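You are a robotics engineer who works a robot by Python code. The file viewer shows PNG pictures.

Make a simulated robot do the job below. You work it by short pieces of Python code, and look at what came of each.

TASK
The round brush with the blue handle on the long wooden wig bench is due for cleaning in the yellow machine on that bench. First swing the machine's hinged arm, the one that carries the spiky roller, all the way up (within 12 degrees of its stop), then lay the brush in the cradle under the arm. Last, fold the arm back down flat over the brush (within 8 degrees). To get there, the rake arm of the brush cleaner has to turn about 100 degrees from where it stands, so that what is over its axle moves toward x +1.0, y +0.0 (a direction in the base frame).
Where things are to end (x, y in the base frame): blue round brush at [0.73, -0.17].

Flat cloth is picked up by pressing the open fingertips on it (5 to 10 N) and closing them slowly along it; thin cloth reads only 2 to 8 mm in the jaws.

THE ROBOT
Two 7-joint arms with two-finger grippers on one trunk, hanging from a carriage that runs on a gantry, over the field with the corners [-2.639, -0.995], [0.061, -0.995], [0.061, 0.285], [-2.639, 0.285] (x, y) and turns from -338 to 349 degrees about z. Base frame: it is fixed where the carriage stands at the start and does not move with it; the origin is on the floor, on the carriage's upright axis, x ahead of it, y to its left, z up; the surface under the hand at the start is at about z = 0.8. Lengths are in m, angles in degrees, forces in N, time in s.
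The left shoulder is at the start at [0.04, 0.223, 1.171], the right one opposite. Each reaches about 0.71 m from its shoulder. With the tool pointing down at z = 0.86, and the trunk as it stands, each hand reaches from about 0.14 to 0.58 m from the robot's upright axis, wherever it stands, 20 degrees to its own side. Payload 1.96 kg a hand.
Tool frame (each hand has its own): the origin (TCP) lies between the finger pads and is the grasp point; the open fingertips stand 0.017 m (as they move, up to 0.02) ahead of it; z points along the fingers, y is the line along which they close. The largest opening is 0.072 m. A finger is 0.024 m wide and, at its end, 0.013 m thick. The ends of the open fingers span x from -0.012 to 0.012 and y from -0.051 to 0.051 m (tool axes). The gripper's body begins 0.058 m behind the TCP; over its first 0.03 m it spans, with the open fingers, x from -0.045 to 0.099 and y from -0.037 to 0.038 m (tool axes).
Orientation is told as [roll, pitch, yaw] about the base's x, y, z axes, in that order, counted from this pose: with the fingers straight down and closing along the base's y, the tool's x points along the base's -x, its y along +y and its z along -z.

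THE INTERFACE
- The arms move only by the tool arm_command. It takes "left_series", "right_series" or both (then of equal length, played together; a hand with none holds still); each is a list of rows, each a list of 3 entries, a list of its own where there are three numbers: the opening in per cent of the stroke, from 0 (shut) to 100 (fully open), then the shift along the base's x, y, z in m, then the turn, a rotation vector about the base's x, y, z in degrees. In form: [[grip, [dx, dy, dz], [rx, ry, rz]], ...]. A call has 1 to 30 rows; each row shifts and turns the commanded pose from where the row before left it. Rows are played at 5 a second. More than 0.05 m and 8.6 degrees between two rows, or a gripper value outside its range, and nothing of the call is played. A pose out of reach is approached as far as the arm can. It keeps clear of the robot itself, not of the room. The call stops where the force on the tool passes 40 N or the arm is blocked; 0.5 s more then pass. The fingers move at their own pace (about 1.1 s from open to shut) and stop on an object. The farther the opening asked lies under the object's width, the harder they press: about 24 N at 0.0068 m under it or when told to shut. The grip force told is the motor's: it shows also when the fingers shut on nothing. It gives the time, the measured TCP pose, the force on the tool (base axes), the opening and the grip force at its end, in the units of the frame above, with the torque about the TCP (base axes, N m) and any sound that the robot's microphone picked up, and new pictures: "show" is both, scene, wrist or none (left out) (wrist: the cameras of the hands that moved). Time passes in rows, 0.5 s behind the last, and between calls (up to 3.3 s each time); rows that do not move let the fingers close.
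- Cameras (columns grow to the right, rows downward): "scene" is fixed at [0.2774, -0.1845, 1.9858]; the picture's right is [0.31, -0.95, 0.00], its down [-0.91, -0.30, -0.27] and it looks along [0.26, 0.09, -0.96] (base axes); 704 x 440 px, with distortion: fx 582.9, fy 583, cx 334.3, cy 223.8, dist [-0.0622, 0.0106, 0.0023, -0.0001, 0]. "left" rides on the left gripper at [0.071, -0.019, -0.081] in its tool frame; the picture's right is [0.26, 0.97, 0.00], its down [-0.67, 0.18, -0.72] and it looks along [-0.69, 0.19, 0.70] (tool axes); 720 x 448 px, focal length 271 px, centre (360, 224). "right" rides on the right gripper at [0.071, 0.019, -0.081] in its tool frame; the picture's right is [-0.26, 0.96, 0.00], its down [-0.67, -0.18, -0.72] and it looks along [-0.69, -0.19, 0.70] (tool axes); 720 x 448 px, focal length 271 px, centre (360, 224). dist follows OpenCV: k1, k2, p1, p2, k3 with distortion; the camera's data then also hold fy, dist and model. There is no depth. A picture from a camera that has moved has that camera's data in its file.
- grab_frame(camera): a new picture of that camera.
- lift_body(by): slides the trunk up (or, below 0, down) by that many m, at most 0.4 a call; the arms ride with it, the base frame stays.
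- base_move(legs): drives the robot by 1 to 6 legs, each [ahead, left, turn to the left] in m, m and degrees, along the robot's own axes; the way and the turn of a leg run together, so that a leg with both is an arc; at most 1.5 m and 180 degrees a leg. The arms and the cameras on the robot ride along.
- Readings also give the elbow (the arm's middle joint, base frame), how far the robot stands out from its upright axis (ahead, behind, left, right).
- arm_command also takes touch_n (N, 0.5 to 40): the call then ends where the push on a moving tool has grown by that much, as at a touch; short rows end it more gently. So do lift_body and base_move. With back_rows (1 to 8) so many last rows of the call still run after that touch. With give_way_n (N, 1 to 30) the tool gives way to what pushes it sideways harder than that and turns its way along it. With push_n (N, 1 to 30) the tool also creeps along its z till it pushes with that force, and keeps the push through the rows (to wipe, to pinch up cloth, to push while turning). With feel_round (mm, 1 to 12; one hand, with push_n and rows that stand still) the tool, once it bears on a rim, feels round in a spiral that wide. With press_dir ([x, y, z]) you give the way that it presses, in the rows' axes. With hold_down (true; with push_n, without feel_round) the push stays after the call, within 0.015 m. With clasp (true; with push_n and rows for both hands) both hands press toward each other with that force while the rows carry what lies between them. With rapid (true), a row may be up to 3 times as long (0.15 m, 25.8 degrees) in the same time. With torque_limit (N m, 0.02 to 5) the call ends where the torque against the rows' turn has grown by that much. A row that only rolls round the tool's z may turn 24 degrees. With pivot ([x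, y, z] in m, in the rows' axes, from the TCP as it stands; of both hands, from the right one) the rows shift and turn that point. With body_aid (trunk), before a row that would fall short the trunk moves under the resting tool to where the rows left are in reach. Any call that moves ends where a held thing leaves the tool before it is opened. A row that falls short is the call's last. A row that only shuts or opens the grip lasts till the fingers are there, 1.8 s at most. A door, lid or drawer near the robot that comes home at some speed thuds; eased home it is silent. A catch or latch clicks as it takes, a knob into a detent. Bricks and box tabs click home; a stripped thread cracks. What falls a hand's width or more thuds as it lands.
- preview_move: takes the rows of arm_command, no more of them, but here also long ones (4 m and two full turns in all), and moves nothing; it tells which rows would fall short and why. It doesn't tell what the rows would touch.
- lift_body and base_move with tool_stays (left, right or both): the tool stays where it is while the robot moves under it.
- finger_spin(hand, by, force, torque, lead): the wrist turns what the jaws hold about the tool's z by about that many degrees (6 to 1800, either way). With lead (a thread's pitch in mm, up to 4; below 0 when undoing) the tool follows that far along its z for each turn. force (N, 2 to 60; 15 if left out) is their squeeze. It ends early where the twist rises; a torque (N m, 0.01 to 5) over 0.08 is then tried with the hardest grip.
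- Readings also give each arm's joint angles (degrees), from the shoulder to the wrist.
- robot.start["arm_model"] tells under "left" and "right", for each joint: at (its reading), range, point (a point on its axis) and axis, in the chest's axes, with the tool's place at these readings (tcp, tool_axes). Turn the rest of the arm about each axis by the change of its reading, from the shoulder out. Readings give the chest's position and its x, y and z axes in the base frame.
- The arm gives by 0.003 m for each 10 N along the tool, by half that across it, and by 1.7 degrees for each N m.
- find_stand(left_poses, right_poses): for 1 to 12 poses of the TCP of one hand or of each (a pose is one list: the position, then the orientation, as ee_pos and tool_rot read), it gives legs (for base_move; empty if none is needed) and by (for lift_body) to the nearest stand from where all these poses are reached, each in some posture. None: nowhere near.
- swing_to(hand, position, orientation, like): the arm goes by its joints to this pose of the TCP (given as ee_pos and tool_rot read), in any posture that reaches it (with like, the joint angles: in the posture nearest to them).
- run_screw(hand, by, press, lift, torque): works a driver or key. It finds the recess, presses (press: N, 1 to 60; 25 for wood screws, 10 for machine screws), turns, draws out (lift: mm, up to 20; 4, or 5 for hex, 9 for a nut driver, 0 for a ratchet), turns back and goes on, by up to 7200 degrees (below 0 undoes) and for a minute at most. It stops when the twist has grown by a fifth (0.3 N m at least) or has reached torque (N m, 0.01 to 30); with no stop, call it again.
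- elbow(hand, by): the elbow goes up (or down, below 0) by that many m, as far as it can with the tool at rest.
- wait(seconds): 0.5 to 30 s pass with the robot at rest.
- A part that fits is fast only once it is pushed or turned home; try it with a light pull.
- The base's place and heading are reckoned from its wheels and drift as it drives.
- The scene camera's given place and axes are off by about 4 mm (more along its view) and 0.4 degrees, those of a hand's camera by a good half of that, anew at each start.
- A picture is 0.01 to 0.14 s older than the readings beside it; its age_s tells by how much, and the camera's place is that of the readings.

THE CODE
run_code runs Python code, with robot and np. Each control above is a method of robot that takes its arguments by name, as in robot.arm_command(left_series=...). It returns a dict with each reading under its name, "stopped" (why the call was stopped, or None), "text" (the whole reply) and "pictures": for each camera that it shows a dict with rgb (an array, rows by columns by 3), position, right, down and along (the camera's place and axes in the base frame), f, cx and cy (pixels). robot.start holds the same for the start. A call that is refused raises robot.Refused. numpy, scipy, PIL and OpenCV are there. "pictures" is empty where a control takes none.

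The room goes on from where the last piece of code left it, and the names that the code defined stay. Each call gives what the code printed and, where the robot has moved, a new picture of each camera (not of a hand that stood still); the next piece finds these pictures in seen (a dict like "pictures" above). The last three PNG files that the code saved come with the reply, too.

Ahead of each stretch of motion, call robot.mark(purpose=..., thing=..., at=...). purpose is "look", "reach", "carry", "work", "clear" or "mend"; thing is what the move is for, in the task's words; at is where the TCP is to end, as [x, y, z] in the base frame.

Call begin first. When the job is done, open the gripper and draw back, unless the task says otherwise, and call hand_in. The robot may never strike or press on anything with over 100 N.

Request:
begin()

```text
The code runs in /workdir/runs/start0.
time_s: 0.0
left_ee_pos: [0.3638, 0.0595, 1.3033]
left_tool_rot: [0.0, 0.0, 0.0]
left_force: [-0.4, -1.2, -0.2]
left_wrist_torque: [-0.02, -0.01, -0.01]
left_width: 0.0721
left_finger_force: 0.1
left_joint angles: [166.9, -10.9, 26.6, 65.8, 25.4, -98.4, 3.3]
left_elbow: [0.1215, 0.1592, 1.4109]
right_ee_pos: [0.4203, -0.3123, 1.2629]
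right_tool_rot: [0.0, -0.1, 0.0]
right_force: [0.5, -0.2, 1.4]
right_wrist_torque: [0.0, 0.01, 0.0]
right_width: 0.0718
right_finger_force: 0.0
right_joint angles: [154.6, 1.2, -8.1, 62.3, 44.2, -93.4, -52.0]
right_elbow: [0.1758, -0.2313, 1.3973]
trunk travel left (down, up): [-0.494, 0.346]
robot x, y, heading: [0.0017, -0.0017, -0.1]
stands out: [0.468, 0.094, 0.282, 0.365]
chest position: [-0.0001, 0.001, 1.1701]
chest axes: [[1.0, 0.0, 0.0], [0.0, 1.0, 0.0], [0.0, 0.0, 1.0]]
at 0 s; pictures: scene, right, left
```

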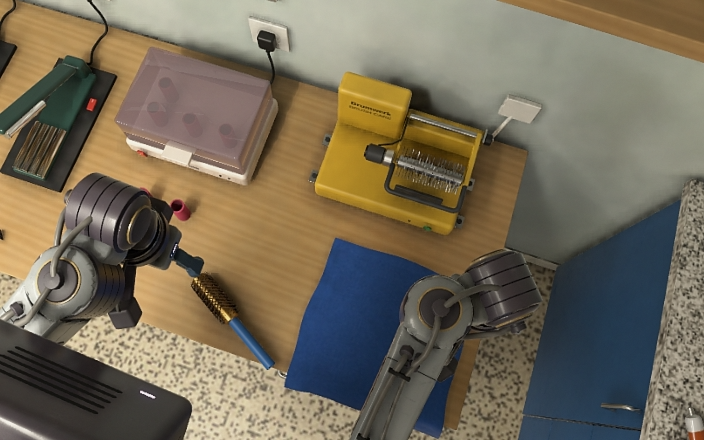

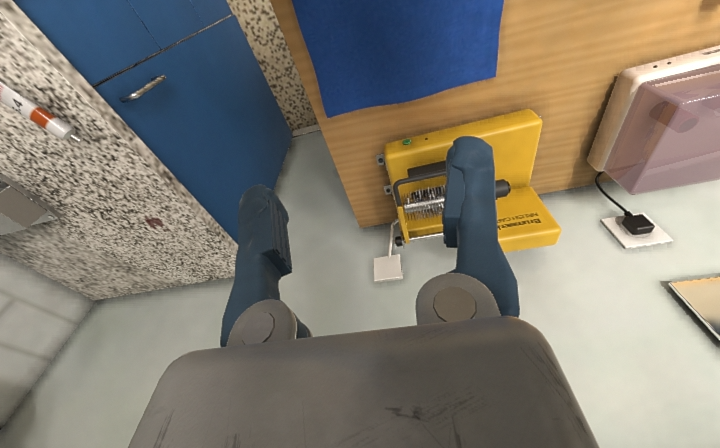

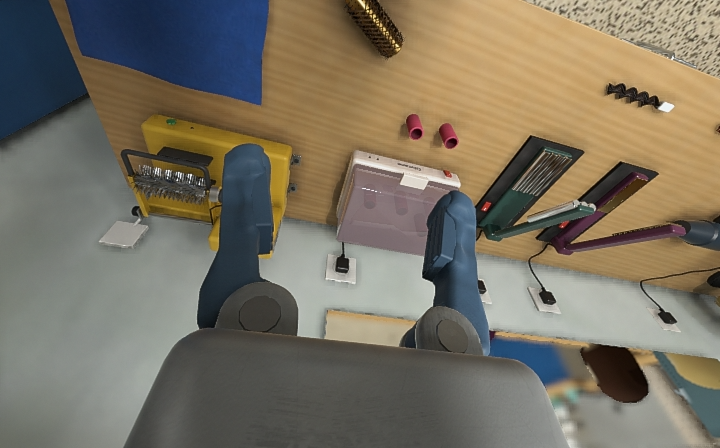

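```python
from PIL import Image
import cv2
S=robot.start
print(S.keys())
P0=S['pictures']
for k,v in P0.items():
    print(k,{a:(b if a!='rgb' else b.shape) for a,b in v.items()})
def crop(p,box,s,name):
    im=Image.fromarray(p['rgb']).crop(box)
    im=im.resize((im.width*s,im.height*s),Image.LANCZOS); im.save(name)
crop(P0['scene'],(295,55,555,255),5,'a.png')
crop(P0['right'],(350,90,580,300),5,'b.png')
crop(P0['left'],(85,95,315,275),5,'c.png')
print(S['arm_model'])
```

```text
dict_keys(['stopped', 'text', 'time_s', 'left_ee_pos', 'left_tool_rot', 'left_force', 'left_wrist_torque', 'left_width', 'left_finger_force', 'left_joint angles', 'left_elbow', 'right_ee_pos', 'right_tool_rot', 'right_force', 'right_wrist_torque', 'right_width', 'right_finger_force', 'right_joint angles', 'right_elbow', 'trunk travel left (down, up)', 'robot x, y, heading', 'stands out', 'chest position', 'chest axes', 'pictures', 'arm_model'])
scene {'position': array([ 0.2774, -0.1845,  1.9858]), 'right': array([ 0.314 , -0.9494,  0.    ]), 'down': array([-0.9129, -0.3019, -0.2745]), 'along': array([ 0.2607,  0.0862, -0.9616]), 'f': 582.9, 'cx': 334.3, 'cy': 223.8, 'fy': 583.0, 'dist': array([-0.0622,  0.0106,  0.0023, -0.0001,  0.    ]), 'model': 'radial', 'age_s': 0.118, 'rgb': (440, 704, 3)}
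right {'position': array([ 0.3494, -0.2923,  1.3428]), 'right': array([2.628e-01, 9.648e-01, 4.000e-04]), 'down': array([ 0.6732, -0.1837,  0.7162]), 'along': array([ 0.6912, -0.1881, -0.6978]), 'f': 270.8, 'cx': 360.0, 'cy': 224.0, 'age_s': 0.045, 'rgb': (448, 720, 3)}
left {'position': array([0.2916, 0.0409, 1.3857]), 'right': array([-2.607e-01,  9.654e-01, -2.000e-04]), 'down': array([0.6751, 0.1824, 0.7148]), 'along': array([ 0.6901,  0.1862, -0.6993]), 'f': 270.8, 'cx': 360.0, 'cy': 224.0, 'age_s': 0.027, 'rgb': (448, 720, 3)}
{'left': {'at': [166.88, -10.88, 26.63, 65.78, 25.36, -98.41, 3.27], 'range': [[-66.0, 170.0], [-23.0, 147.0], [-147.0, 147.0], [2.0, 144.0], [-84.0, 84.0], [-115.0, 115.0], [-172.0, 172.0]], 'point': [[0.04, 0.1579, 0.0], [0.04, 0.2227, 0.0], [0.0574, 0.2079, 0.0748], [0.1217, 0.1613, 0.2413], [0.2947, 0.0638, 0.2957], [0.3633, 0.0599, 0.3059], [0.3633, 0.0599, 0.2509]], 'axis': [[0.0, -1.0, 0.0], [-0.9739, 0.0, 0.2269], [-0.2229, 0.1888, -0.9564], [0.4748, 0.8779, 0.0626], [-0.146, 0.0084, 0.9893], [-0.0572, -0.9984, 0.0], [0.0, 0.0, 1.0]], 'slides': [False, False, False, False, False, False, False], 'tcp': [0.3633, 0.0599, 0.1329], 'tool_axes': [[-1.0, 0.0001, 0.0], [0.0001, 1.0, 0.0], [0.0, 0.0, -1.0]]}, 'right': {'at': [154.64, 1.24, -8.12, 62.26, 44.24, -93.42, -52.03], 'range': [[-66.0, 170.0], [-23.0, 147.0], [-147.0, 147.0], [2.0, 144.0], [-84.0, 84.0], [-115.0, 115.0], [-172.0, 172.0]], 'point': [[0.04, -0.1579, 0.0], [0.04, -0.2227, 0.0], [0.0735, -0.2244, 0.0706], [0.1764, -0.2322, 0.2236], [0.3773, -0.2585, 0.26], [0.4199, -0.3131, 0.2642], [0.4199, -0.3131, 0.2092]], 'axis': [[0.0, -1.0, 0.0], [0.9036, 0.0, -0.4283], [0.4282, -0.0216, 0.9034], [0.1367, 0.9898, -0.0412], [0.0368, -0.0466, -0.9982], [-0.7886, -0.6149, -0.0004], [0.0002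, 0.0004, -1.0]], 'slides': [False, False, False, False, False, False, False], 'tcp': [0.4199, -0.313, 0.0912], 'tool_axes': [[-1.0, 0.0005, -0.0002], [0.0005, 1.0, 0.0004], [0.0002, 0.0004, -1.0]]}}
at 0 s; pictures: a.png, b.png, c.png
```

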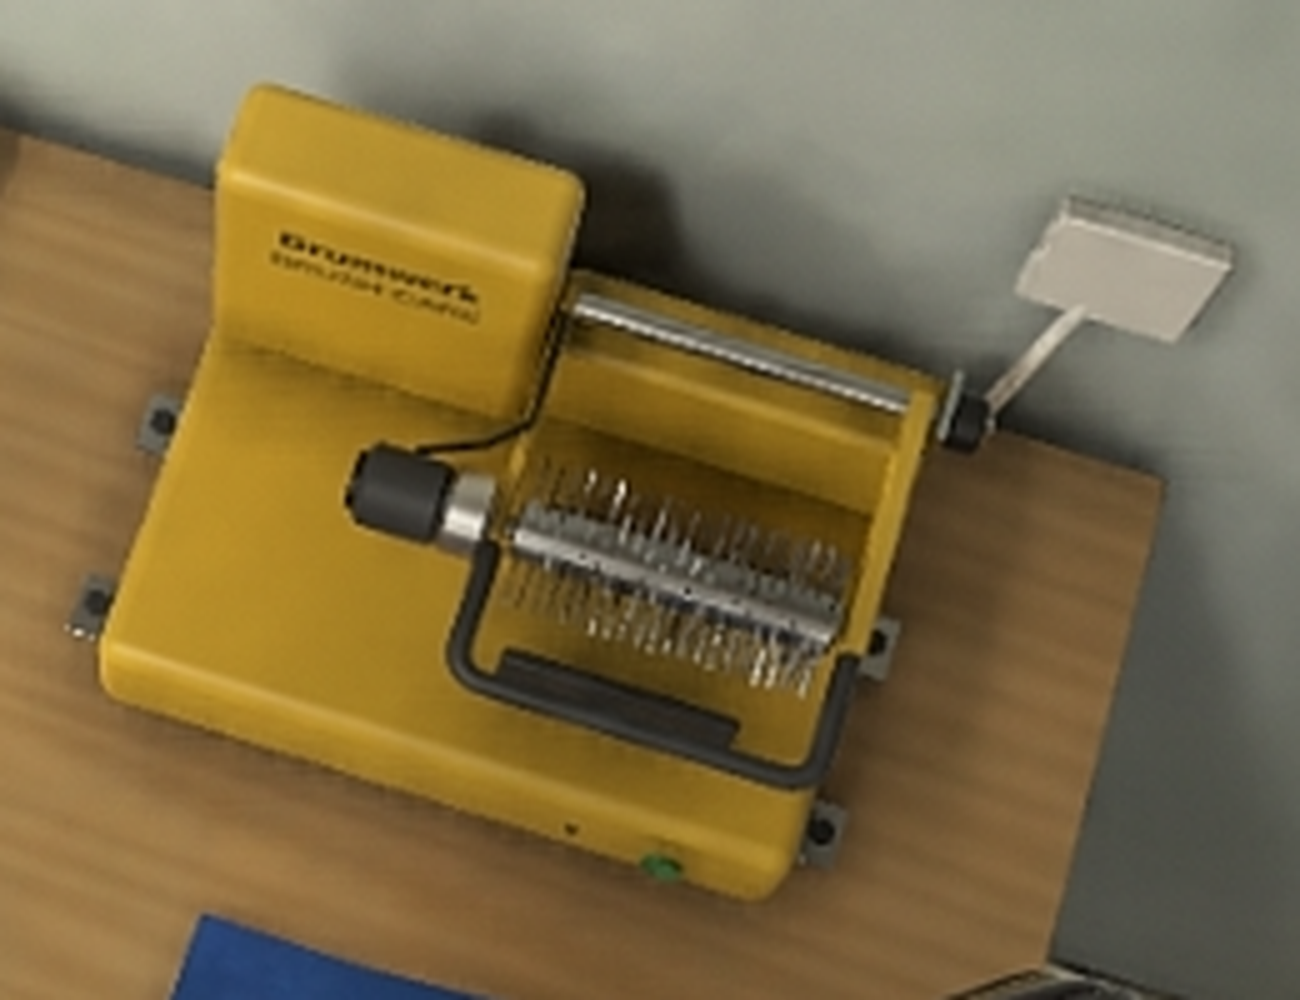

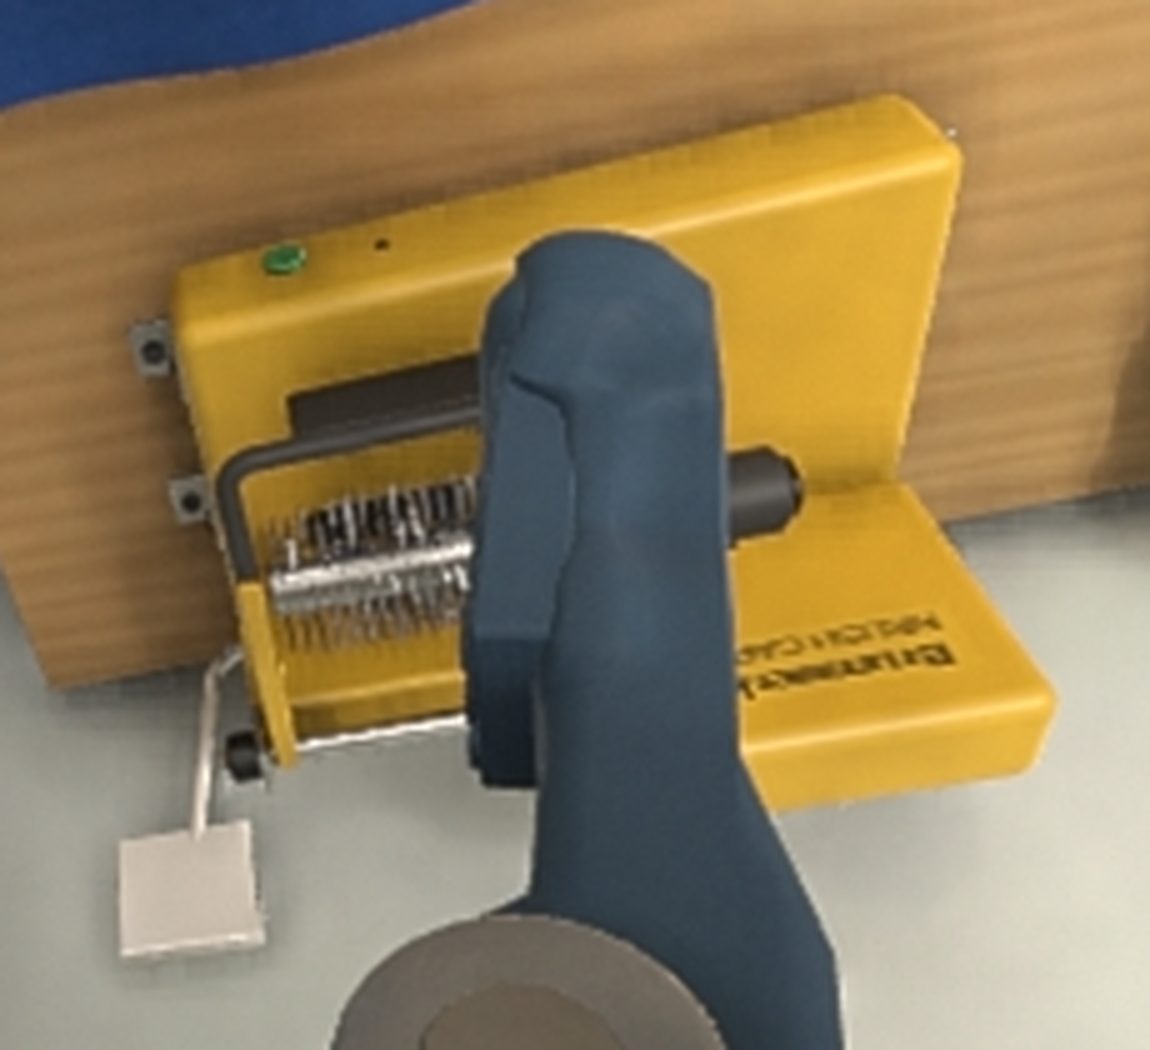

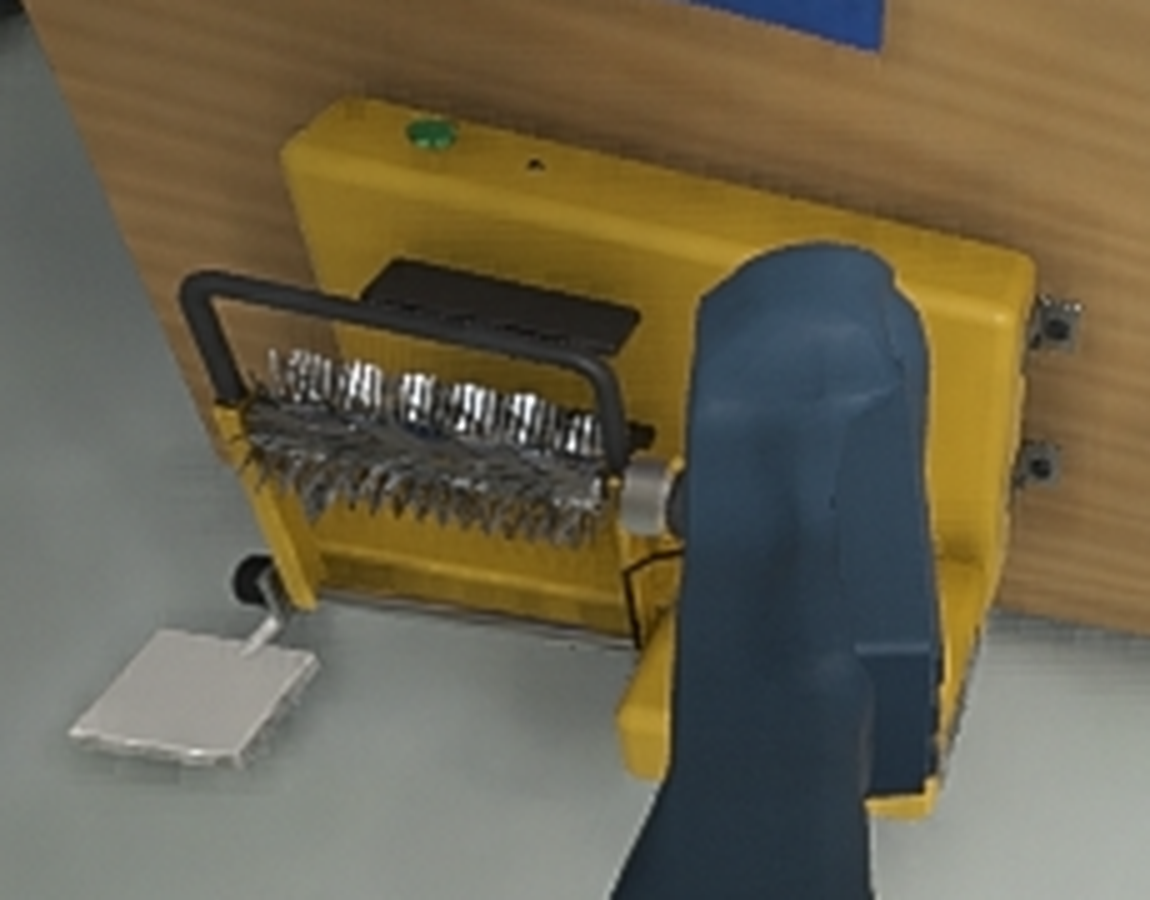

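```python
np.set_printoptions(precision=4,suppress=True)
def ray(p,uv):
    u,v=uv
    fy=p.get('fy',p['f'])
    if 'dist' in p:
        K=np.array([[p['f'],0,p['cx']],[0,fy,p['cy']],[0,0,1]])
        x,y=cv2.undistortPoints(np.array([[[u,v]]],float),K,np.array(p['dist']))[0,0]
    else: x,y=(u-p['cx'])/p['f'],(v-p['cy'])/fy
    d=x*np.array(p['right'])+y*np.array(p['down'])+np.array(p['along'])
    return np.array(p['position']),d/np.linalg.norm(d)
def proj(p,X):
    X=np.array(X,float)-p['position']
    c=np.array([X@p['right'],X@p['down'],X@p['along']])
    x,y=c[0]/c[2],c[1]/c[2]
    if 'dist' in p:
        k1,k2,p1,p2,k3=p['dist']; r=x*x+y*y; k=1+k1*r+k2*r*r+k3*r**3
        x,y=x*k+2*p1*x*y+p2*(r+2*x*x), y*k+p1*(r+2*y*y)+2*p2*x*y
    return np.array([p['cx']+p['f']*x,p['cy']+p.get('fy',p['f'])*y])
def tri(obs):
    A=np.zeros((3,3));b=np.zeros(3)
    for p,uv in obs:
        o,d=ray(p,uv);M=np.eye(3)-np.outer(d,d);A+=M;b+=M@o
    X=np.linalg.solve(A,b)
    return X,[np.round(proj(p,X)-uv,1) for p,uv in obs]
def onz(p,uv,z):
    o,d=ray(p,uv);return o+d*(z-o[2])/d[2]
sc,rr,ll=P0['scene'],P0['right'],P0['left']
A=lambda x,y:(sc,np.array([295+x/5-.5,55+y/5-.5]))
B=lambda x,y:(rr,np.array([350+x/5-.5,90+y/5-.5]))
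C=lambda x,y:(ll,np.array([85+x/5-.5,95+y/5-.5]))
F={'green':[A(660,865),B(284,259),C(432,134)],
'led':[A(571,829),B(381,244),C(535,164)],
'bail R root':[A(848,658),B(248,582),C(231,402)],
'bail L root':[A(487,543),C(615,470)],
'bail R corner':[A(812,775),B(232,468),C(198,285)],
'bail L corner':[A(463,674),C(598,368)],
'knob':[A(966,425),B(243,755),C(253,580)],
'axle R end':[A(908,399),B(297,743),C(318,598)],
'cradle front R':[A(740,725),B(288,398),C(398,260)],
'cradle front L':[A(505,650),C(640,315)],
'bolt RF':[A(821,831),B(153,351)],
'bolt RB':[A(878,645),B(190,501)],
'bolt LF':[A(95,601),C(1057,327)],
'bolt LB':[A(163,421),C(1040,467)],
'roller R end':[A(835,625),B(275,590),C(245,428)],
'motor end':[A(352,485),B(800,487)],
'table corner':[A(1165,482),B(52,688)],
'cloth corner':[A(205,913),C(882,50),(rr,np.array([496,77]))],
}
for k,o in F.items(): print(k,*tri(o))
crop(P0['scene'],(160,240,320,390),7,'a.png')
crop(P0['left'],(320,0,440,80),8,'b.png')
```

```text
green [ 0.6382 -0.2695  0.8424] [array([3. , 1.3]), array([ 2.3, -0.9]), array([1. , 0.9])]
led [ 0.6423 -0.231   0.8408] [array([3.1, 1.2]), array([ 2.3, -1.1]), array([1.1, 1. ])]
bail R root [ 0.7051 -0.3064  0.9526] [array([2.8, 0.6]), array([ 2.4, -1.3]), array([0.2, 0.6])]
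bail L root [ 0.6997 -0.1619  0.9583] [array([1.2, 2.4]), array([1.8, 2.1])]
bail R corner [ 0.6565 -0.3051  0.9464] [array([2.1, 1.4]), array([ 1.7, -0.4]), array([1. , 0.9])]
bail L corner [ 0.6508 -0.166   0.9536] [array([0.4, 0.8]), array([0.6, 0.8])]
knob [ 0.8104 -0.3266  0.9511] [array([2.7, 2. ]), array([ 1.7, -0.2]), array([1.3, 1. ])]
axle R end [ 0.8151 -0.3028  0.9484] [array([2.7, 2. ]), array([1.8, 0.8]), array([1.7, 0.1])]
cradle front R [ 0.693  -0.2816  0.8633] [array([1.6, 3.7]), array([0.6, 0.7]), array([2.5, 2.5])]
cradle front L [ 0.691  -0.1814  0.871 ] [array([1.4, 3.5]), array([2.3, 3.2])]
bolt RF [ 0.6858 -0.3313  0.8109] [array([2.7, 0.3]), array([ 2.3, -1. ])]
bolt RB [ 0.7726 -0.3323  0.814 ] [array([2.3, 0.3]), array([ 1.8, -0.7])]
bolt LF [ 0.6759 -0.0097  0.8286] [array([1.5, 2.3]), array([1.6, 2. ])]
bolt LB [ 0.7658 -0.0103  0.8245] [array([1.6, 2.1]), array([1.6, 1.6])]
roller R end [ 0.7113 -0.2981  0.9579] [array([2.7, 2. ]), array([2. , 0.4]), array([1.6, 0.5])]
motor end [ 0.7184 -0.1047  0.945 ] [array([ 1.9, -0.8]), array([ 1.7, -1.5])]
table corner [ 0.8852 -0.4334  0.8141] [array([2.1, 0.8]), array([ 1.7, -0.3])]
cloth corner [ 0.5694 -0.0963  0.8131] [array([2.6, 0.5]), array([1.2, 1.6]), array([ 1.8, -2.3])]
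at 0 s; pictures: a.png, b.png
```

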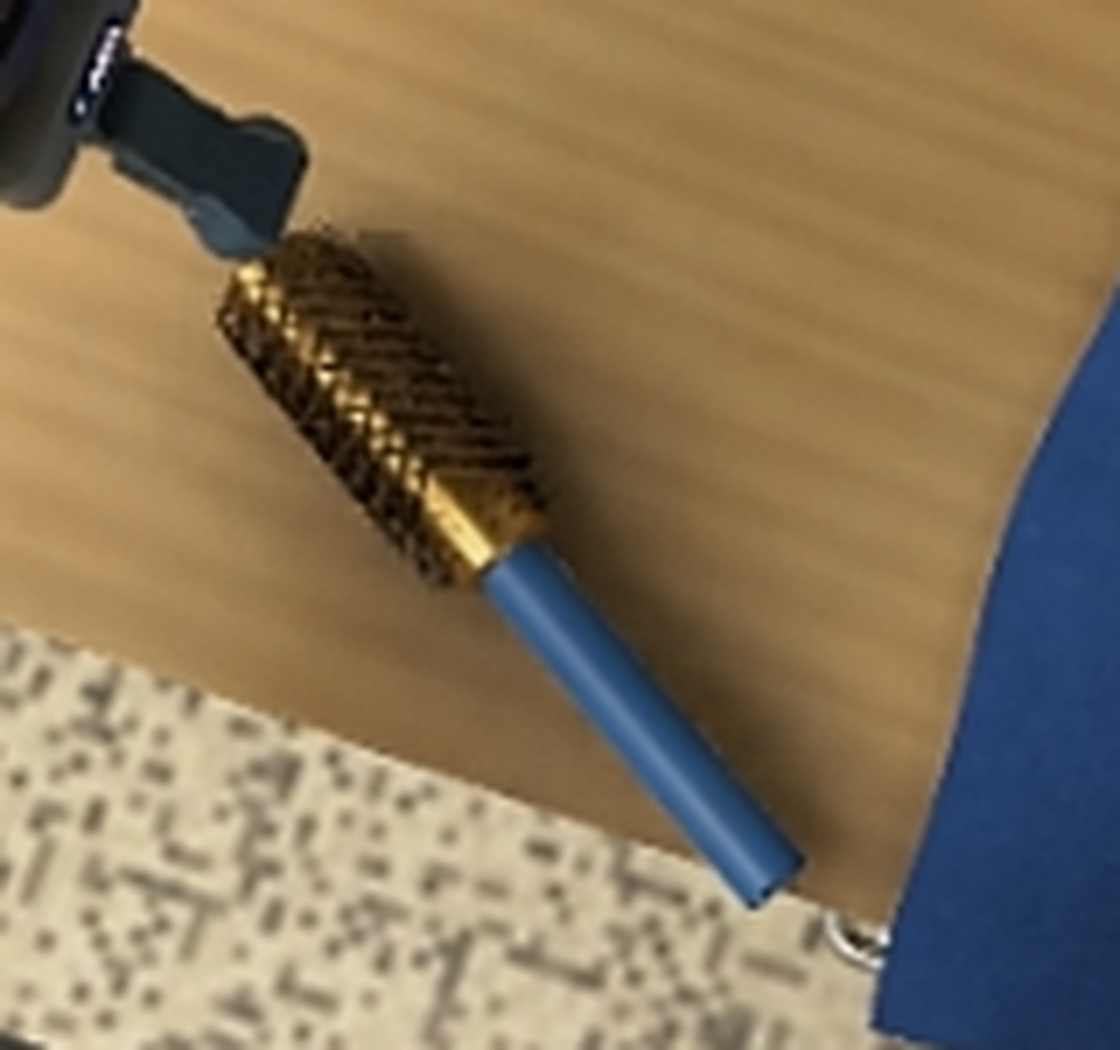

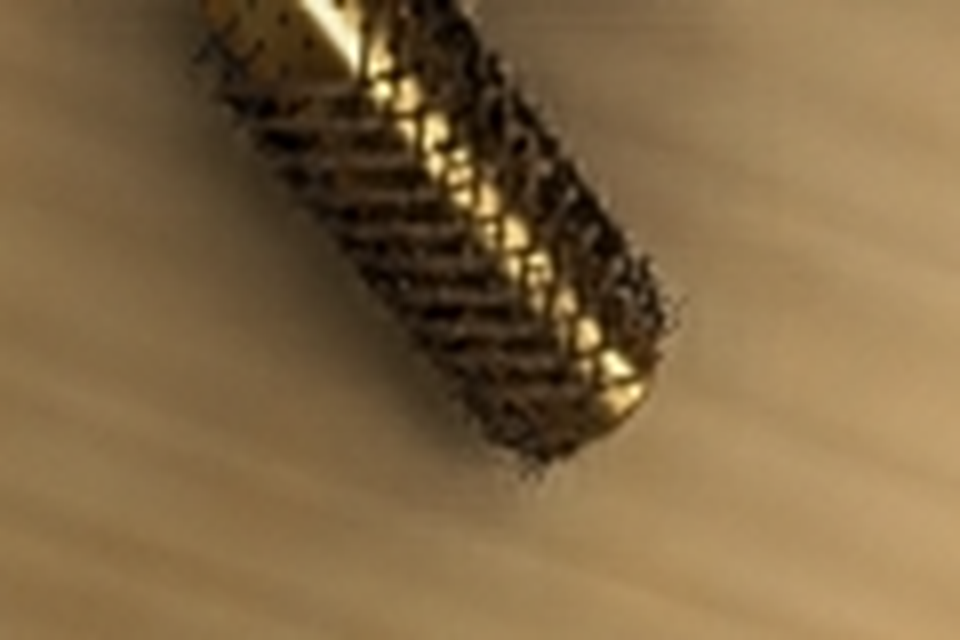

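```python
from scipy.optimize import least_squares
from scipy.spatial.transform import Rotation as Rot
def adj(p,d):
    q=dict(p);R=Rot.from_rotvec(d[3:]).as_matrix()
    q['position']=p['position']+d[:3]
    for k in('right','down','along'): q[k]=R@p[k]
    return q
F['curler']=[(sc,np.array([176.5,205.5])),(ll,np.array([417,134.5]))]
F['plug']=[(sc,np.array([266,40])),(ll,np.array([342,265])),(rr,np.array([638,224]))]
F['box c1']=[A(1015,290),B(250,822),C(316,655)]
F['box c2']=[A(1175,343),B(120,843),C(160,630)]
names=[k for k in F if k not in('motor end','cradle front R','cradle front L')]
cams=[sc,rr,ll]
def ci(p): return [i for i,c in enumerate(cams) if c is p][0]
def res(x):
    cs=[adj(c,x[6*i:6*i+6]) for i,c in enumerate(cams)]
    r=[]
    for i,s in enumerate([1,.6,.6]):
        r+=list(x[6*i:6*i+3]/(.004*s))+list(x[6*i+3:6*i+6]/np.radians(.4*s))
    X=x[18:].reshape(-1,3);D=dict(zip(names,X))
    for n,Xi in D.items():
        for p,uv in F[n]: r+=list((proj(cs[ci(p)],Xi)-uv)/.6)
    for a,b in[('bolt RF','bolt LF'),('bolt RB','bolt LB'),('bolt RF','bolt RB'),('bail R root','bail L root'),('bail R corner','bail L corner')]:
        r.append((D[a][2]-D[b][2])/.001)
    r.append((D['table corner'][2]-D['cloth corner'][2]+.002)/.002)
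    return np.array(r)
x0=np.r_[np.zeros(18),np.concatenate([tri(F[n])[0] for n in names])]
o=least_squares(res,x0,loss='soft_l1')
print(o.cost,o.x[:18].reshape(3,6))
for n,X in zip(names,o.x[18:].reshape(-1,3)): print(n,X)
dS,dR,dL=o.x[:18].reshape(3,6)
sc2,rr2,ll2=adj(sc,dS),adj(rr,dR),adj(ll,dL)
def onx(p,uv,x):
    o,d=ray(p,uv);return o+d*(x-o[0])/d[0]
D=lambda x,y:np.array([160+x/7-.5,240+y/7-.5])
for n,uv in dict(hend=D(778,882),junc=D(512,555),tip=D(262,262),h1=D(750,905),h2=D(805,860),b1=D(330,450),b2=D(455,360)).items(): print(n,onz(sc2,uv,.83))
print('shelf',onx(sc2,(500,0),.89),onx(sc2,(703,60),.89))
print('edge',onz(sc2,D(0,625),.805),onz(sc2,D(880,925),.805))
print('tower',tri([(sc2,A(222,175)[1]),(rr2,B(1052,700)[1])]),tri([(sc2,A(550,275)[1]),(ll2,C(622,712)[1])]))
print('base corner',tri([(sc2,A(105,650)[1]),(rr2,B(955,155)[1]),(ll2,C(1015,315)[1])]))
print('cab handle',tri([(sc2,np.array([620,406])),(rr2,np.array([144,88]))]))
print('pen',tri([(sc2,np.array([689,408])),(rr2,np.array([80,140]))]))
```

```text
18.52623859455634 [[ 0.0013 -0.001   0.0004 -0.0069  0.0005 -0.0013]
 [-0.0005  0.0003  0.0008  0.0004  0.0013 -0.0006]
 [ 0.0001  0.0001 -0.0009  0.0014 -0.0026  0.0013]]
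green [ 0.6421 -0.2733  0.8357]
led [ 0.6457 -0.2343  0.8352]
bail R root [ 0.7103 -0.3102  0.9468]
bail L root [ 0.708  -0.1679  0.9469]
bail R corner [ 0.6606 -0.309   0.9408]
bail L corner [ 0.6596 -0.1721  0.9408]
knob [ 0.8155 -0.3307  0.9464]
axle R end [ 0.8199 -0.3066  0.9451]
bolt RF [ 0.6851 -0.3358  0.8123]
bolt RB [ 0.7736 -0.3372  0.8123]
bolt LF [ 0.6853 -0.0132  0.8123]
bolt LB [ 0.7745 -0.0139  0.8123]
roller R end [ 0.7156 -0.302   0.9537]
table corner [ 0.8893 -0.4397  0.809 ]
cloth corner [ 0.5706 -0.0987  0.8111]
curler [0.5147 0.2176 0.8815]
plug [0.8816 0.1523 0.9568]
box c1 [ 0.8937 -0.3382  0.922 ]
box c2 [ 0.8917 -0.405   0.9231]
hend [ 0.2826 -0.0624  0.83  ]
junc [0.3435 0.0393 0.83  ]
tip [0.3991 0.1375 0.83  ]
h1 [ 0.2743 -0.0572  0.83  ]
h2 [ 0.2905 -0.0675  0.83  ]
b1 [0.3548 0.099  0.83  ]
b2 [0.3901 0.0745 0.83  ]
shelf [ 0.89   -0.2519  1.2481] [ 0.89   -0.5642  1.2503]
edge [0.2793 0.1772 0.805 ] [ 0.2806 -0.091   0.805 ]
tower (array([ 0.799 , -0.0306,  1.0005]), [array([ 0.4, -0.2]), array([ 0.3, -0.2])]) (array([ 0.7998, -0.159 ,  0.997 ]), [array([-0.1, -0.2]), array([-0.2, -0.1])])
base corner (array([ 0.6524, -0.0291,  0.8569]), [array([-0.1, -0.4]), array([ 0. , -0.5]), array([-0.3,  0. ])])
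cab handle (array([ 0.4243, -0.7524,  0.7804]), [array([-0., -0.]), array([0. , 0.1])])
pen (array([ 0.4431, -0.8084,  0.9221]), [array([ 0. , -0.8]), array([-0.7, -0.6])])
at 0 s; pictures: none, as the robot has not moved
```

```python
crop(sc,(440,0,704,130),5,'a.png')
o_,d_=ray(sc2,(520,5));o2,d2=ray(sc2,(703,60))
for z in(1.25,1.3,1.35,1.4,1.5):
    X=onz(sc2,(520,5),z);Y=onz(sc2,(703,60),z);print(X,proj(ll2,X),proj(rr2,X),Y,proj(ll2,Y),proj(rr2,Y))
crop(rr,(0,0,720,448),2,'b.png');crop(ll,(0,0,720,448),2,'c.png')
print(onx(ll2,(325,310),.89),onx(rr2,(665,282),.89))
```

```text
[ 0.8898 -0.2825  1.25  ] [ 75.846 373.665] [453.9953 407.374 ] [ 0.8902 -0.5643  1.25  ] [-149.1361  358.5699] [293.657  416.2834]
[ 0.8483 -0.2759  1.3   ] [ 41.9335 404.3408] [467.0553 444.1003] [ 0.8487 -0.5386  1.3   ] [-209.4743  392.3015] [291.8178 449.4242]
[ 0.8068 -0.2693  1.35  ] [ -5.1012 446.8864] [485.6257 496.3224] [ 0.8071 -0.5129  1.35  ] [-295.4436  440.3621] [289.2661 495.4037]
[ 0.7653 -0.2627  1.4   ] [-74.7017 509.8439] [514.1261 576.4691] [ 0.7656 -0.4871  1.4   ] [-427.78    514.3439] [285.4884 563.4746]
[ 0.6823 -0.2495  1.5   ] [-406.4625  809.9403] [ 669.3925 1013.0963] [ 0.6825 -0.4357  1.5   ] [-1157.2816   922.1668] [267.4523 888.469 ]
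[0.89   0.1182 1.0856] [0.89   0.1187 1.0829]
at 0 s; pictures: a.png, b.png, c.png
```

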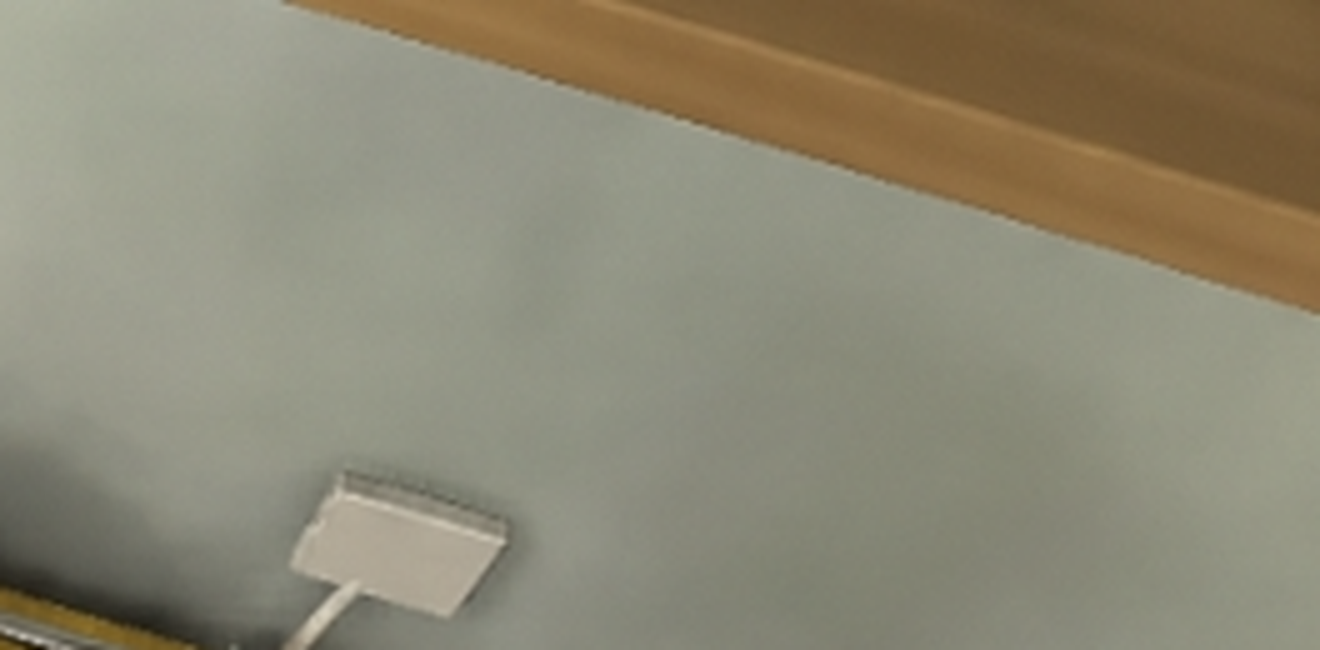

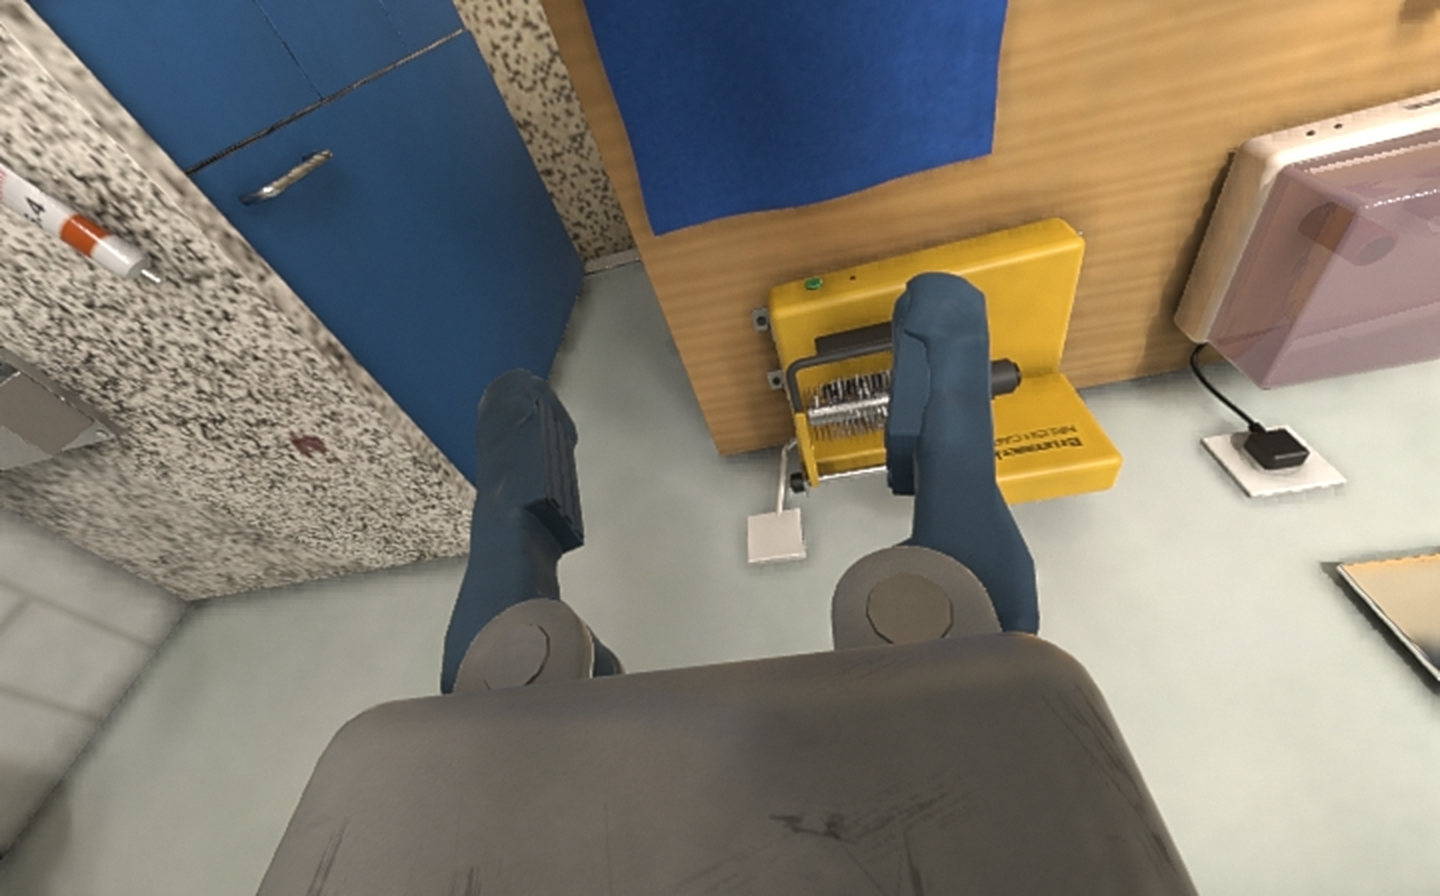

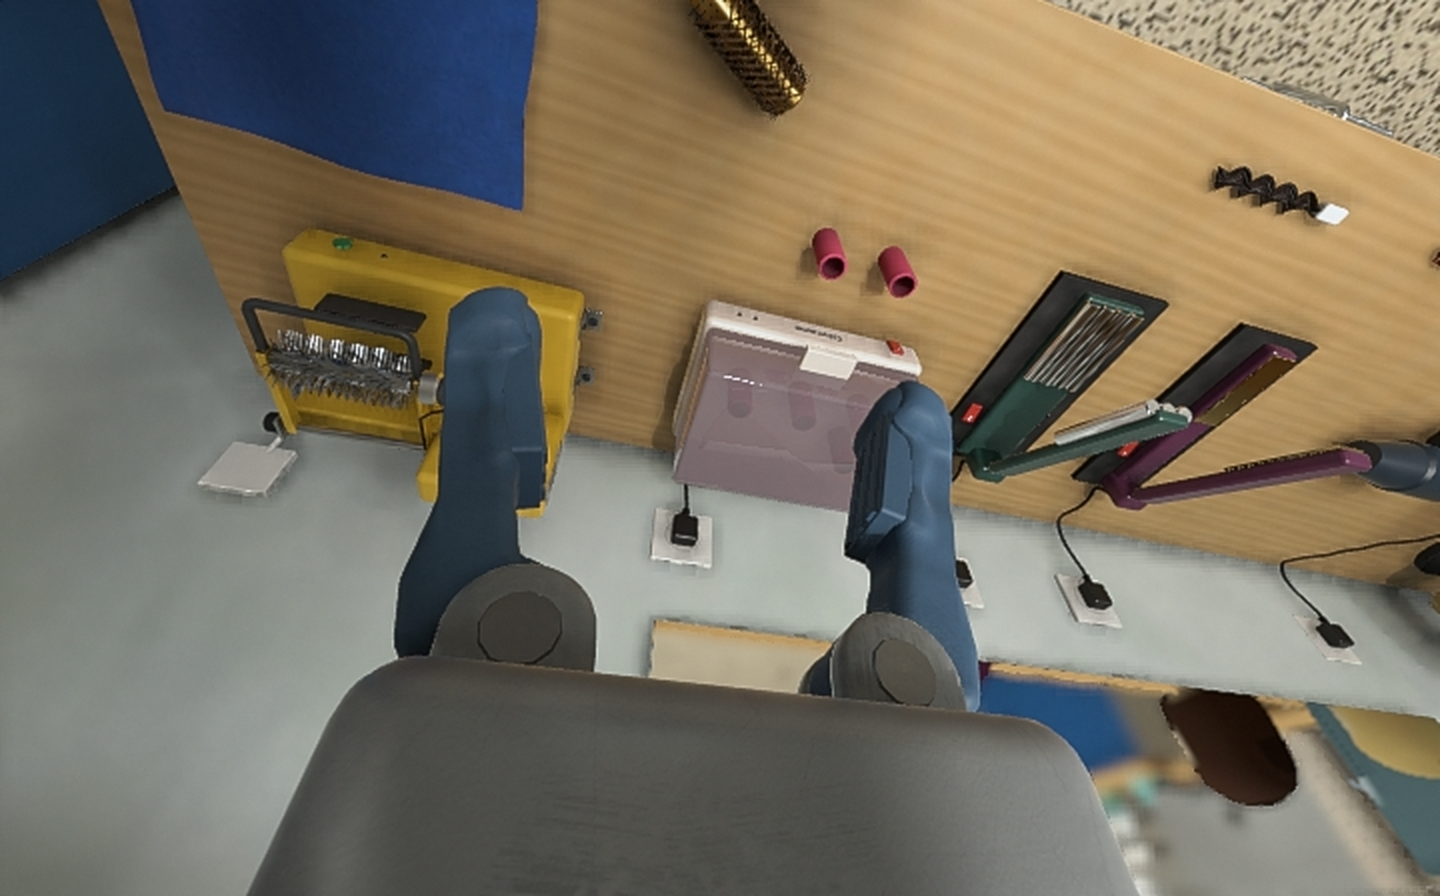

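```python
AM=S['arm_model']
def fk(h,q):
    m=AM[h];R=np.eye(3);t=np.zeros(3);pts=[]
    for i in range(7):
        a=np.array(m['axis'][i]);a=a/np.linalg.norm(a);p=np.array(m['point'][i])
        pts.append(R@p+t)
        Ri=Rot.from_rotvec(a*np.radians(q[i]-m['at'][i])).as_matrix()
        t=t+R@(p-Ri@p);R=R@Ri
    return R@np.array(m['tcp'])+t,R@np.array(m['tool_axes']).T,np.array(pts)
R0=np.diag([-1.,1,-1])
Rz=lambda a:Rot.from_euler('z',a,degrees=True).as_matrix()
Ry=lambda a:Rot.from_euler('y',a,degrees=True).as_matrix()
def Rt(rpy): return Rot.from_euler('xyz',rpy,degrees=True).as_matrix()@R0
def rpy(R): return Rot.from_matrix(R@R0.T).as_euler('xyz',degrees=True)
def Rbar(phi,s=-90): return Ry(-(90-phi))@Rz(s)@R0
def ik(h,P,R,st,q0):
    c=np.array([st[0],st[1],st[3]]);Rc=Rz(st[2])
    Pl=Rc.T@(P-c);Rl=Rc.T@R;rg=np.array(AM[h]['range']);mid=rg.mean(1);hw=(rg[:,1]-rg[:,0])/2
    def f(q):
        p,r,_=fk(h,q)
        return np.r_[(p-Pl)*1000,Rot.from_matrix(r@Rl.T).as_rotvec()*200,(q-q0)*.01,((q-mid)/hw)**3*.7]
    o=least_squares(f,np.clip(q0,rg[:,0]+.1,rg[:,1]-.1),bounds=(rg[:,0],rg[:,1]),max_nfev=60)
    return o.x,np.linalg.norm(o.fun[:6]),(Rc@fk(h,o.x)[2].T).T+c
H=np.array([.819,-.24,.945]);RB=.165
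def bar(th): t=np.radians(th-1.5);return H+RB*np.array([-np.cos(t),0,np.sin(t)])
print(Rbar(30))
poses=[('pre',bar(0)+[-.08,0,.04],Rbar(25)),('b0',bar(0),Rbar(20)),('b50',bar(50),Rbar(30)),('b100',bar(100),Rbar(42)),('mid',np.array([.6,-.1,1.05]),Rz(30)@Rbar(65)),('mid2',np.array([.45,-.05,.95]),Rz(0)@R0),('brush',np.array([.33,.017,.83]),Rz(60)@R0),('mid2',np.array([.45,-.05,.95]),Rz(0)@R0),('mid',np.array([.6,-.1,1.0]),Rz(30)@Rbar(65)),('place',np.array([.73,-.14,.89]),Rbar(60))]
for st in[(.055,-.12,60,1.17),(.055,-.05,50,1.17),(.055,-.2,60,1.2),(.055,-.12,60,1.25),(.055,-.2,75,1.22)]:
    print(st);q=np.array(S['right_joint angles'],float)
    for n,P,R in poses:
        q,e,pts=ik('right',P,R,st,q);print('  ',n,np.round(q),round(e,1),'elb',np.round(pts[3],2),'wr',np.round(pts[5],2))
print(robot.find_stand(right_poses=[list(map(float,np.r_[P,rpy(R)])) for n,P,R in poses])['text'])
```

```text
[[-0.     0.5    0.866]
 [ 1.     0.     0.   ]
 [-0.     0.866 -0.5  ]]
(0.055, -0.12, 60, 1.17)
   pre [170.  67. -50. 144.  84.  92. 144.] 20.5 elb [ 0.5  -0.29  1.25] wr [ 0.43 -0.25  1.04]
   b0 [118.  41. -32. 127.  43.  81. 148.] 0.0 elb [ 0.51 -0.13  1.24] wr [ 0.49 -0.24  1.  ]
   b50 [143.  18. -77. 124. -34.  35.  91.] 0.0 elb [ 0.43 -0.12  1.36] wr [ 0.56 -0.24  1.16]
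   b100 [139.  33. -75.  74. -32.  -6. 111.] 0.0 elb [ 0.48 -0.16  1.32] wr [ 0.71 -0.24  1.22]
   mid [144.  -4. -70. 128. -46.  -8.  82.] 0.0 elb [ 0.36 -0.06  1.38] wr [ 0.54 -0.14  1.21]
   mid2 [142. -11. -36. 139. -30. -11.  42.] 0.0 elb [ 0.33 -0.03  1.36] wr [ 0.45 -0.05  1.12]
   brush [121. -11.   8. 130.   1.   9.  13.] 0.0 elb [0.34 0.03 1.28] wr [0.33 0.02 1.  ]
   mid2 [152.   7. -21. 139.  -4. -12.  39.] 0.0 elb [ 0.38 -0.09  1.38] wr [ 0.45 -0.05  1.12]
   mid [155.  12. -52. 130. -21.  -0.  75.] 0.0 elb [ 0.4  -0.13  1.39] wr [ 0.54 -0.14  1.16]
   place [126.  35. -37.  95.  -5.   5. 106.] 0.0 elb [ 0.5  -0.13  1.27] wr [ 0.64 -0.14  1.04]
(0.055, -0.05, 50, 1.17)
   pre [170.  60. -90. 143. -84.  50.  -3.] 9.6 elb [ 0.45 -0.3   1.28] wr [ 0.43 -0.24  1.06]
   b0 [152.  67. -64. 119. -70.  58.  16.] 0.0 elb [ 0.47 -0.29  1.23] wr [ 0.49 -0.24  1.  ]
   b50 [144.  20. -72. 118. -37.  32.  85.] 0.0 elb [ 0.43 -0.13  1.36] wr [ 0.56 -0.24  1.16]
   b100 [137.  35. -66.  65. -31. -11. 106.] 0.0 elb [ 0.47 -0.16  1.31] wr [ 0.71 -0.24  1.22]
   mid [146.  -2. -66. 125. -46. -10.  76.] 0.0 elb [ 0.36 -0.05  1.38] wr [ 0.54 -0.14  1.21]
   mid2 [143. -11. -34. 140. -28. -11.  32.] 0.0 elb [ 0.34 -0.01  1.36] wr [ 0.45 -0.05  1.12]
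   brush [120. -10.  11. 135.   5.  15.   5.] 0.0 elb [0.36 0.05 1.27] wr [0.33 0.02 1.  ]
   mid2 [153.   8. -19. 140.  -2. -11.  30.] 0.0 elb [ 0.38 -0.08  1.39] wr [ 0.45 -0.05  1.12]
   mid [156.  15. -48. 127. -20.  -3.  68.] 0.0 elb [ 0.39 -0.13  1.39] wr [ 0.54 -0.14  1.16]
   place [125.  35. -31.  91.  -5.   3.  99.] 0.0 elb [ 0.49 -0.13  1.27] wr [ 0.64 -0.14  1.04]
(0.055, -0.2, 60, 1.2)
   pre [103.  19. -47. 144. -84.  93.  55.] 3.1 elb [ 0.48 -0.12  1.23] wr [ 0.42 -0.24  1.05]
   b0 [125.  63. -30. 121. -55.  83.  31.] 0.0 elb [ 0.52 -0.31  1.24] wr [ 0.49 -0.24  1.  ]
   b50 [146.  17. -50. 125.  -0.  38. 109.] 0.0 elb [ 0.43 -0.19  1.39] wr [ 0.56 -0.24  1.16]
   b100 [139.  30. -55.  78. -11.  -6. 107.] 0.0 elb [ 0.47 -0.22  1.35] wr [ 0.71 -0.24  1.22]
   mid [150.   1. -42. 123. -20.  -6.  93.] 0.0 elb [ 0.36 -0.16  1.41] wr [ 0.54 -0.14  1.21]
   mid2 [138.  -4. -15. 124. -13. -15.  55.] 0.0 elb [ 0.36 -0.1   1.37] wr [ 0.45 -0.05  1.12]
   brush [112. -11.  13. 108.   8.  -4.  14.] 0.0 elb [ 0.34 -0.04  1.27] wr [0.33 0.02 1.  ]
   mid2 [140.  16.   2. 124.  13. -15.  47.] 0.0 elb [ 0.42 -0.15  1.37] wr [ 0.45 -0.05  1.12]
   mid [153.  25. -23. 122.   9.   2.  84.] 0.0 elb [ 0.44 -0.23  1.4 ] wr [ 0.54 -0.14  1.16]
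   place [118.  39. -11.  85.  16.   2. 105.] 0.0 elb [ 0.51 -0.2   1.27] wr [ 0.64 -0.14  1.04]
(0.055, -0.12, 60, 1.25)
   pre [110.  44. -34. 136.  -1.  95. 110.] 0.0 elb [ 0.52 -0.14  1.29] wr [ 0.42 -0.24  1.05]
   b0 [104.  52. -26. 114.  -2.  84. 103.] 0.0 elb [ 0.53 -0.17  1.26] wr [ 0.49 -0.24  1.  ]
   b50 [125.  26. -67. 120. -33.  50.  99.] 0.0 elb [ 0.48 -0.1   1.37] wr [ 0.56 -0.24  1.16]
   b100 [126.  37. -69.  76. -31.   6. 114.] 0.0 elb [ 0.5  -0.15  1.36] wr [ 0.71 -0.24  1.22]
   mid [134.   6. -60. 128. -42.   8.  80.] 0.0 elb [ 0.41 -0.06  1.42] wr [ 0.54 -0.14  1.21]
   mid2 [124.  -5. -29. 132. -27.   3.  44.] 0.0 elb [0.38 0.01 1.38] wr [ 0.45 -0.05  1.12]
   brush [102. -10.   6. 115.   4.  14.  12.] 0.0 elb [0.35 0.05 1.27] wr [0.33 0.02 1.  ]
   mid2 [132.  14. -15. 133.  -2.   2.  39.] 0.0 elb [ 0.43 -0.05  1.4 ] wr [ 0.45 -0.05  1.12]
   mid [143.  26. -43. 126. -17.  14.  73.] 0.0 elb [ 0.46 -0.13  1.42] wr [ 0.54 -0.14  1.16]
   place [110.  45. -20.  84.   1.   9. 104.] 0.0 elb [ 0.52 -0.14  1.29] wr [ 0.64 -0.14  1.04]
(0.055, -0.2, 75, 1.22)
   pre [169.  66. -69. 144.  26.  95. 105.] 1.5 elb [ 0.53 -0.26  1.3 ] wr [ 0.42 -0.24  1.05]
   b0 [134.  66. -44. 122.  16.  86. 109.] 0.0 elb [ 0.54 -0.21  1.27] wr [ 0.49 -0.24  1.  ]
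   b50 [139.  30. -79. 127. -28.  46.  99.] 0.0 elb [ 0.47 -0.12  1.38] wr [ 0.56 -0.24  1.16]
   b100 [136.  41. -84.  81. -32.   4. 115.] 0.0 elb [ 0.5  -0.15  1.35] wr [ 0.71 -0.24  1.22]
   mid [136.   7. -73. 131. -45.   4.  86.] 0.0 elb [ 0.38 -0.06  1.4 ] wr [ 0.54 -0.14  1.21]
   mid2 [126.  -4. -42. 134. -35.  -2.  51.] 0.0 elb [ 0.34 -0.    1.36] wr [ 0.45 -0.05  1.12]
   brush [109.  -9.  -4. 118.  -7.   9.  21.] 0.0 elb [0.31 0.04 1.28] wr [0.33 0.02 1.  ]
   mid2 [136.   9. -30. 134. -14.  -3.  47.] 0.0 elb [ 0.38 -0.05  1.39] wr [ 0.45 -0.05  1.12]
   mid [142.  20. -60. 130. -27.  11.  82.] 0.0 elb [ 0.43 -0.1   1.4 ] wr [ 0.54 -0.14  1.16]
   place [119.  47. -38.  91.  -4.   9. 113.] 0.0 elb [ 0.52 -0.12  1.28] wr [ 0.64 -0.14  1.04]
legs: [[0.0606, -0.075, 0.0], [0.0, 0.0, 60.0]]
by: 0.1
at 0 s; pictures: scene
```

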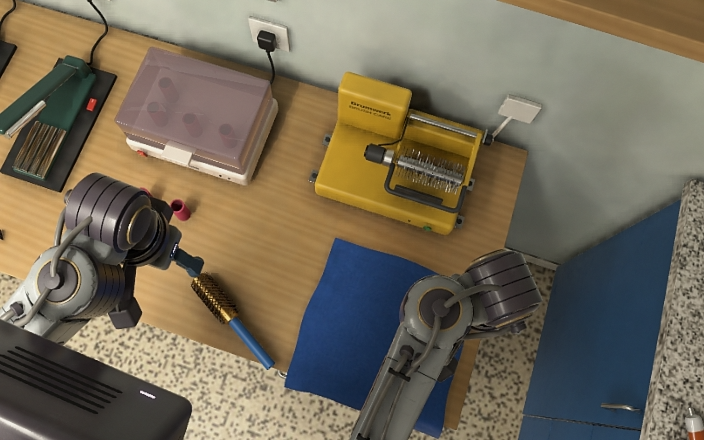

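```python
th=np.radians(55);M=np.array([[np.sin(th),-(1-np.cos(th))],[1-np.cos(th),np.sin(th)]])/th
a,l=np.linalg.solve(M,[.053,-.138])
robot.mark(purpose='reach',thing='rake arm of the brush cleaner',at=[.654,-.24,.941])
r=robot.base_move(legs=[[float(a),float(l),55]]);print(r['text'])
if not r['stopped']:
    r=robot.lift_body(by=.08);print(r['text'])
```

```text
time_s: 2.7
left_ee_pos: [0.2143, 0.1918, 1.3033]
left_tool_rot: [-0.1, 0.1, 54.6]
left_force: [0.0, -0.3, -1.0]
left_wrist_torque: [-0.01, -0.03, -0.02]
left_width: 0.0721
left_finger_force: 0.0
left_joint angles: [166.9, -10.8, 26.7, 65.8, 25.4, -98.4, 3.3]
left_elbow: [-0.0087, 0.0559, 1.4114]
right_ee_pos: [0.5506, 0.0233, 1.2621]
right_tool_rot: [-0.1, 0.0, 54.6]
right_force: [-0.4, 0.8, -0.1]
right_wrist_torque: [-0.01, 0.02, 0.03]
right_width: 0.0718
right_finger_force: 0.1
right_joint angles: [154.6, 1.2, -8.2, 62.2, 44.2, -93.5, -52.0]
right_elbow: [0.3435, -0.1272, 1.3949]
trunk travel left (down, up): [-0.494, 0.346]
robot x, y, heading: [0.0501, -0.1395, 54.8]
stands out: [0.468, 0.094, 0.282, 0.365]
chest position: [0.0526, -0.1391, 1.1717]
chest axes: [[0.5786, 0.8156, -0.0001], [-0.8156, 0.5786, 0.0], [0.0001, 0.0001, 1.0]]
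time_s: 4.4
left_ee_pos: [0.2138, 0.1919, 1.3827]
left_tool_rot: [-0.1, 0.1, 54.6]
left_force: [-0.2, 0.1, -0.1]
left_wrist_torque: [-0.02, -0.03, -0.03]
left_width: 0.0721
left_finger_force: 0.0
left_joint angles: [166.9, -10.9, 26.7, 66.0, 25.7, -98.3, 3.0]
left_elbow: [-0.0076, 0.0527, 1.4924]
right_ee_pos: [0.551, 0.0226, 1.3422]
right_tool_rot: [-0.1, -0.1, 54.6]
right_force: [-1.3, 0.6, -0.3]
right_wrist_torque: [0.0, 0.02, -0.02]
right_width: 0.0718
right_finger_force: 0.1
right_joint angles: [154.6, 1.2, -8.0, 62.3, 44.9, -93.3, -52.6]
right_elbow: [0.3445, -0.129, 1.4755]
trunk travel left (down, up): [-0.574, 0.266]
robot x, y, heading: [0.0501, -0.1395, 54.8]
stands out: [0.468, 0.094, 0.282, 0.365]
chest position: [0.0522, -0.1383, 1.2522]
chest axes: [[0.5787, 0.8155, 0.0], [-0.8155, 0.5787, 0.0], [0.0, 0.0, 1.0]]
at 4 s; pictures: scene, right, left
```

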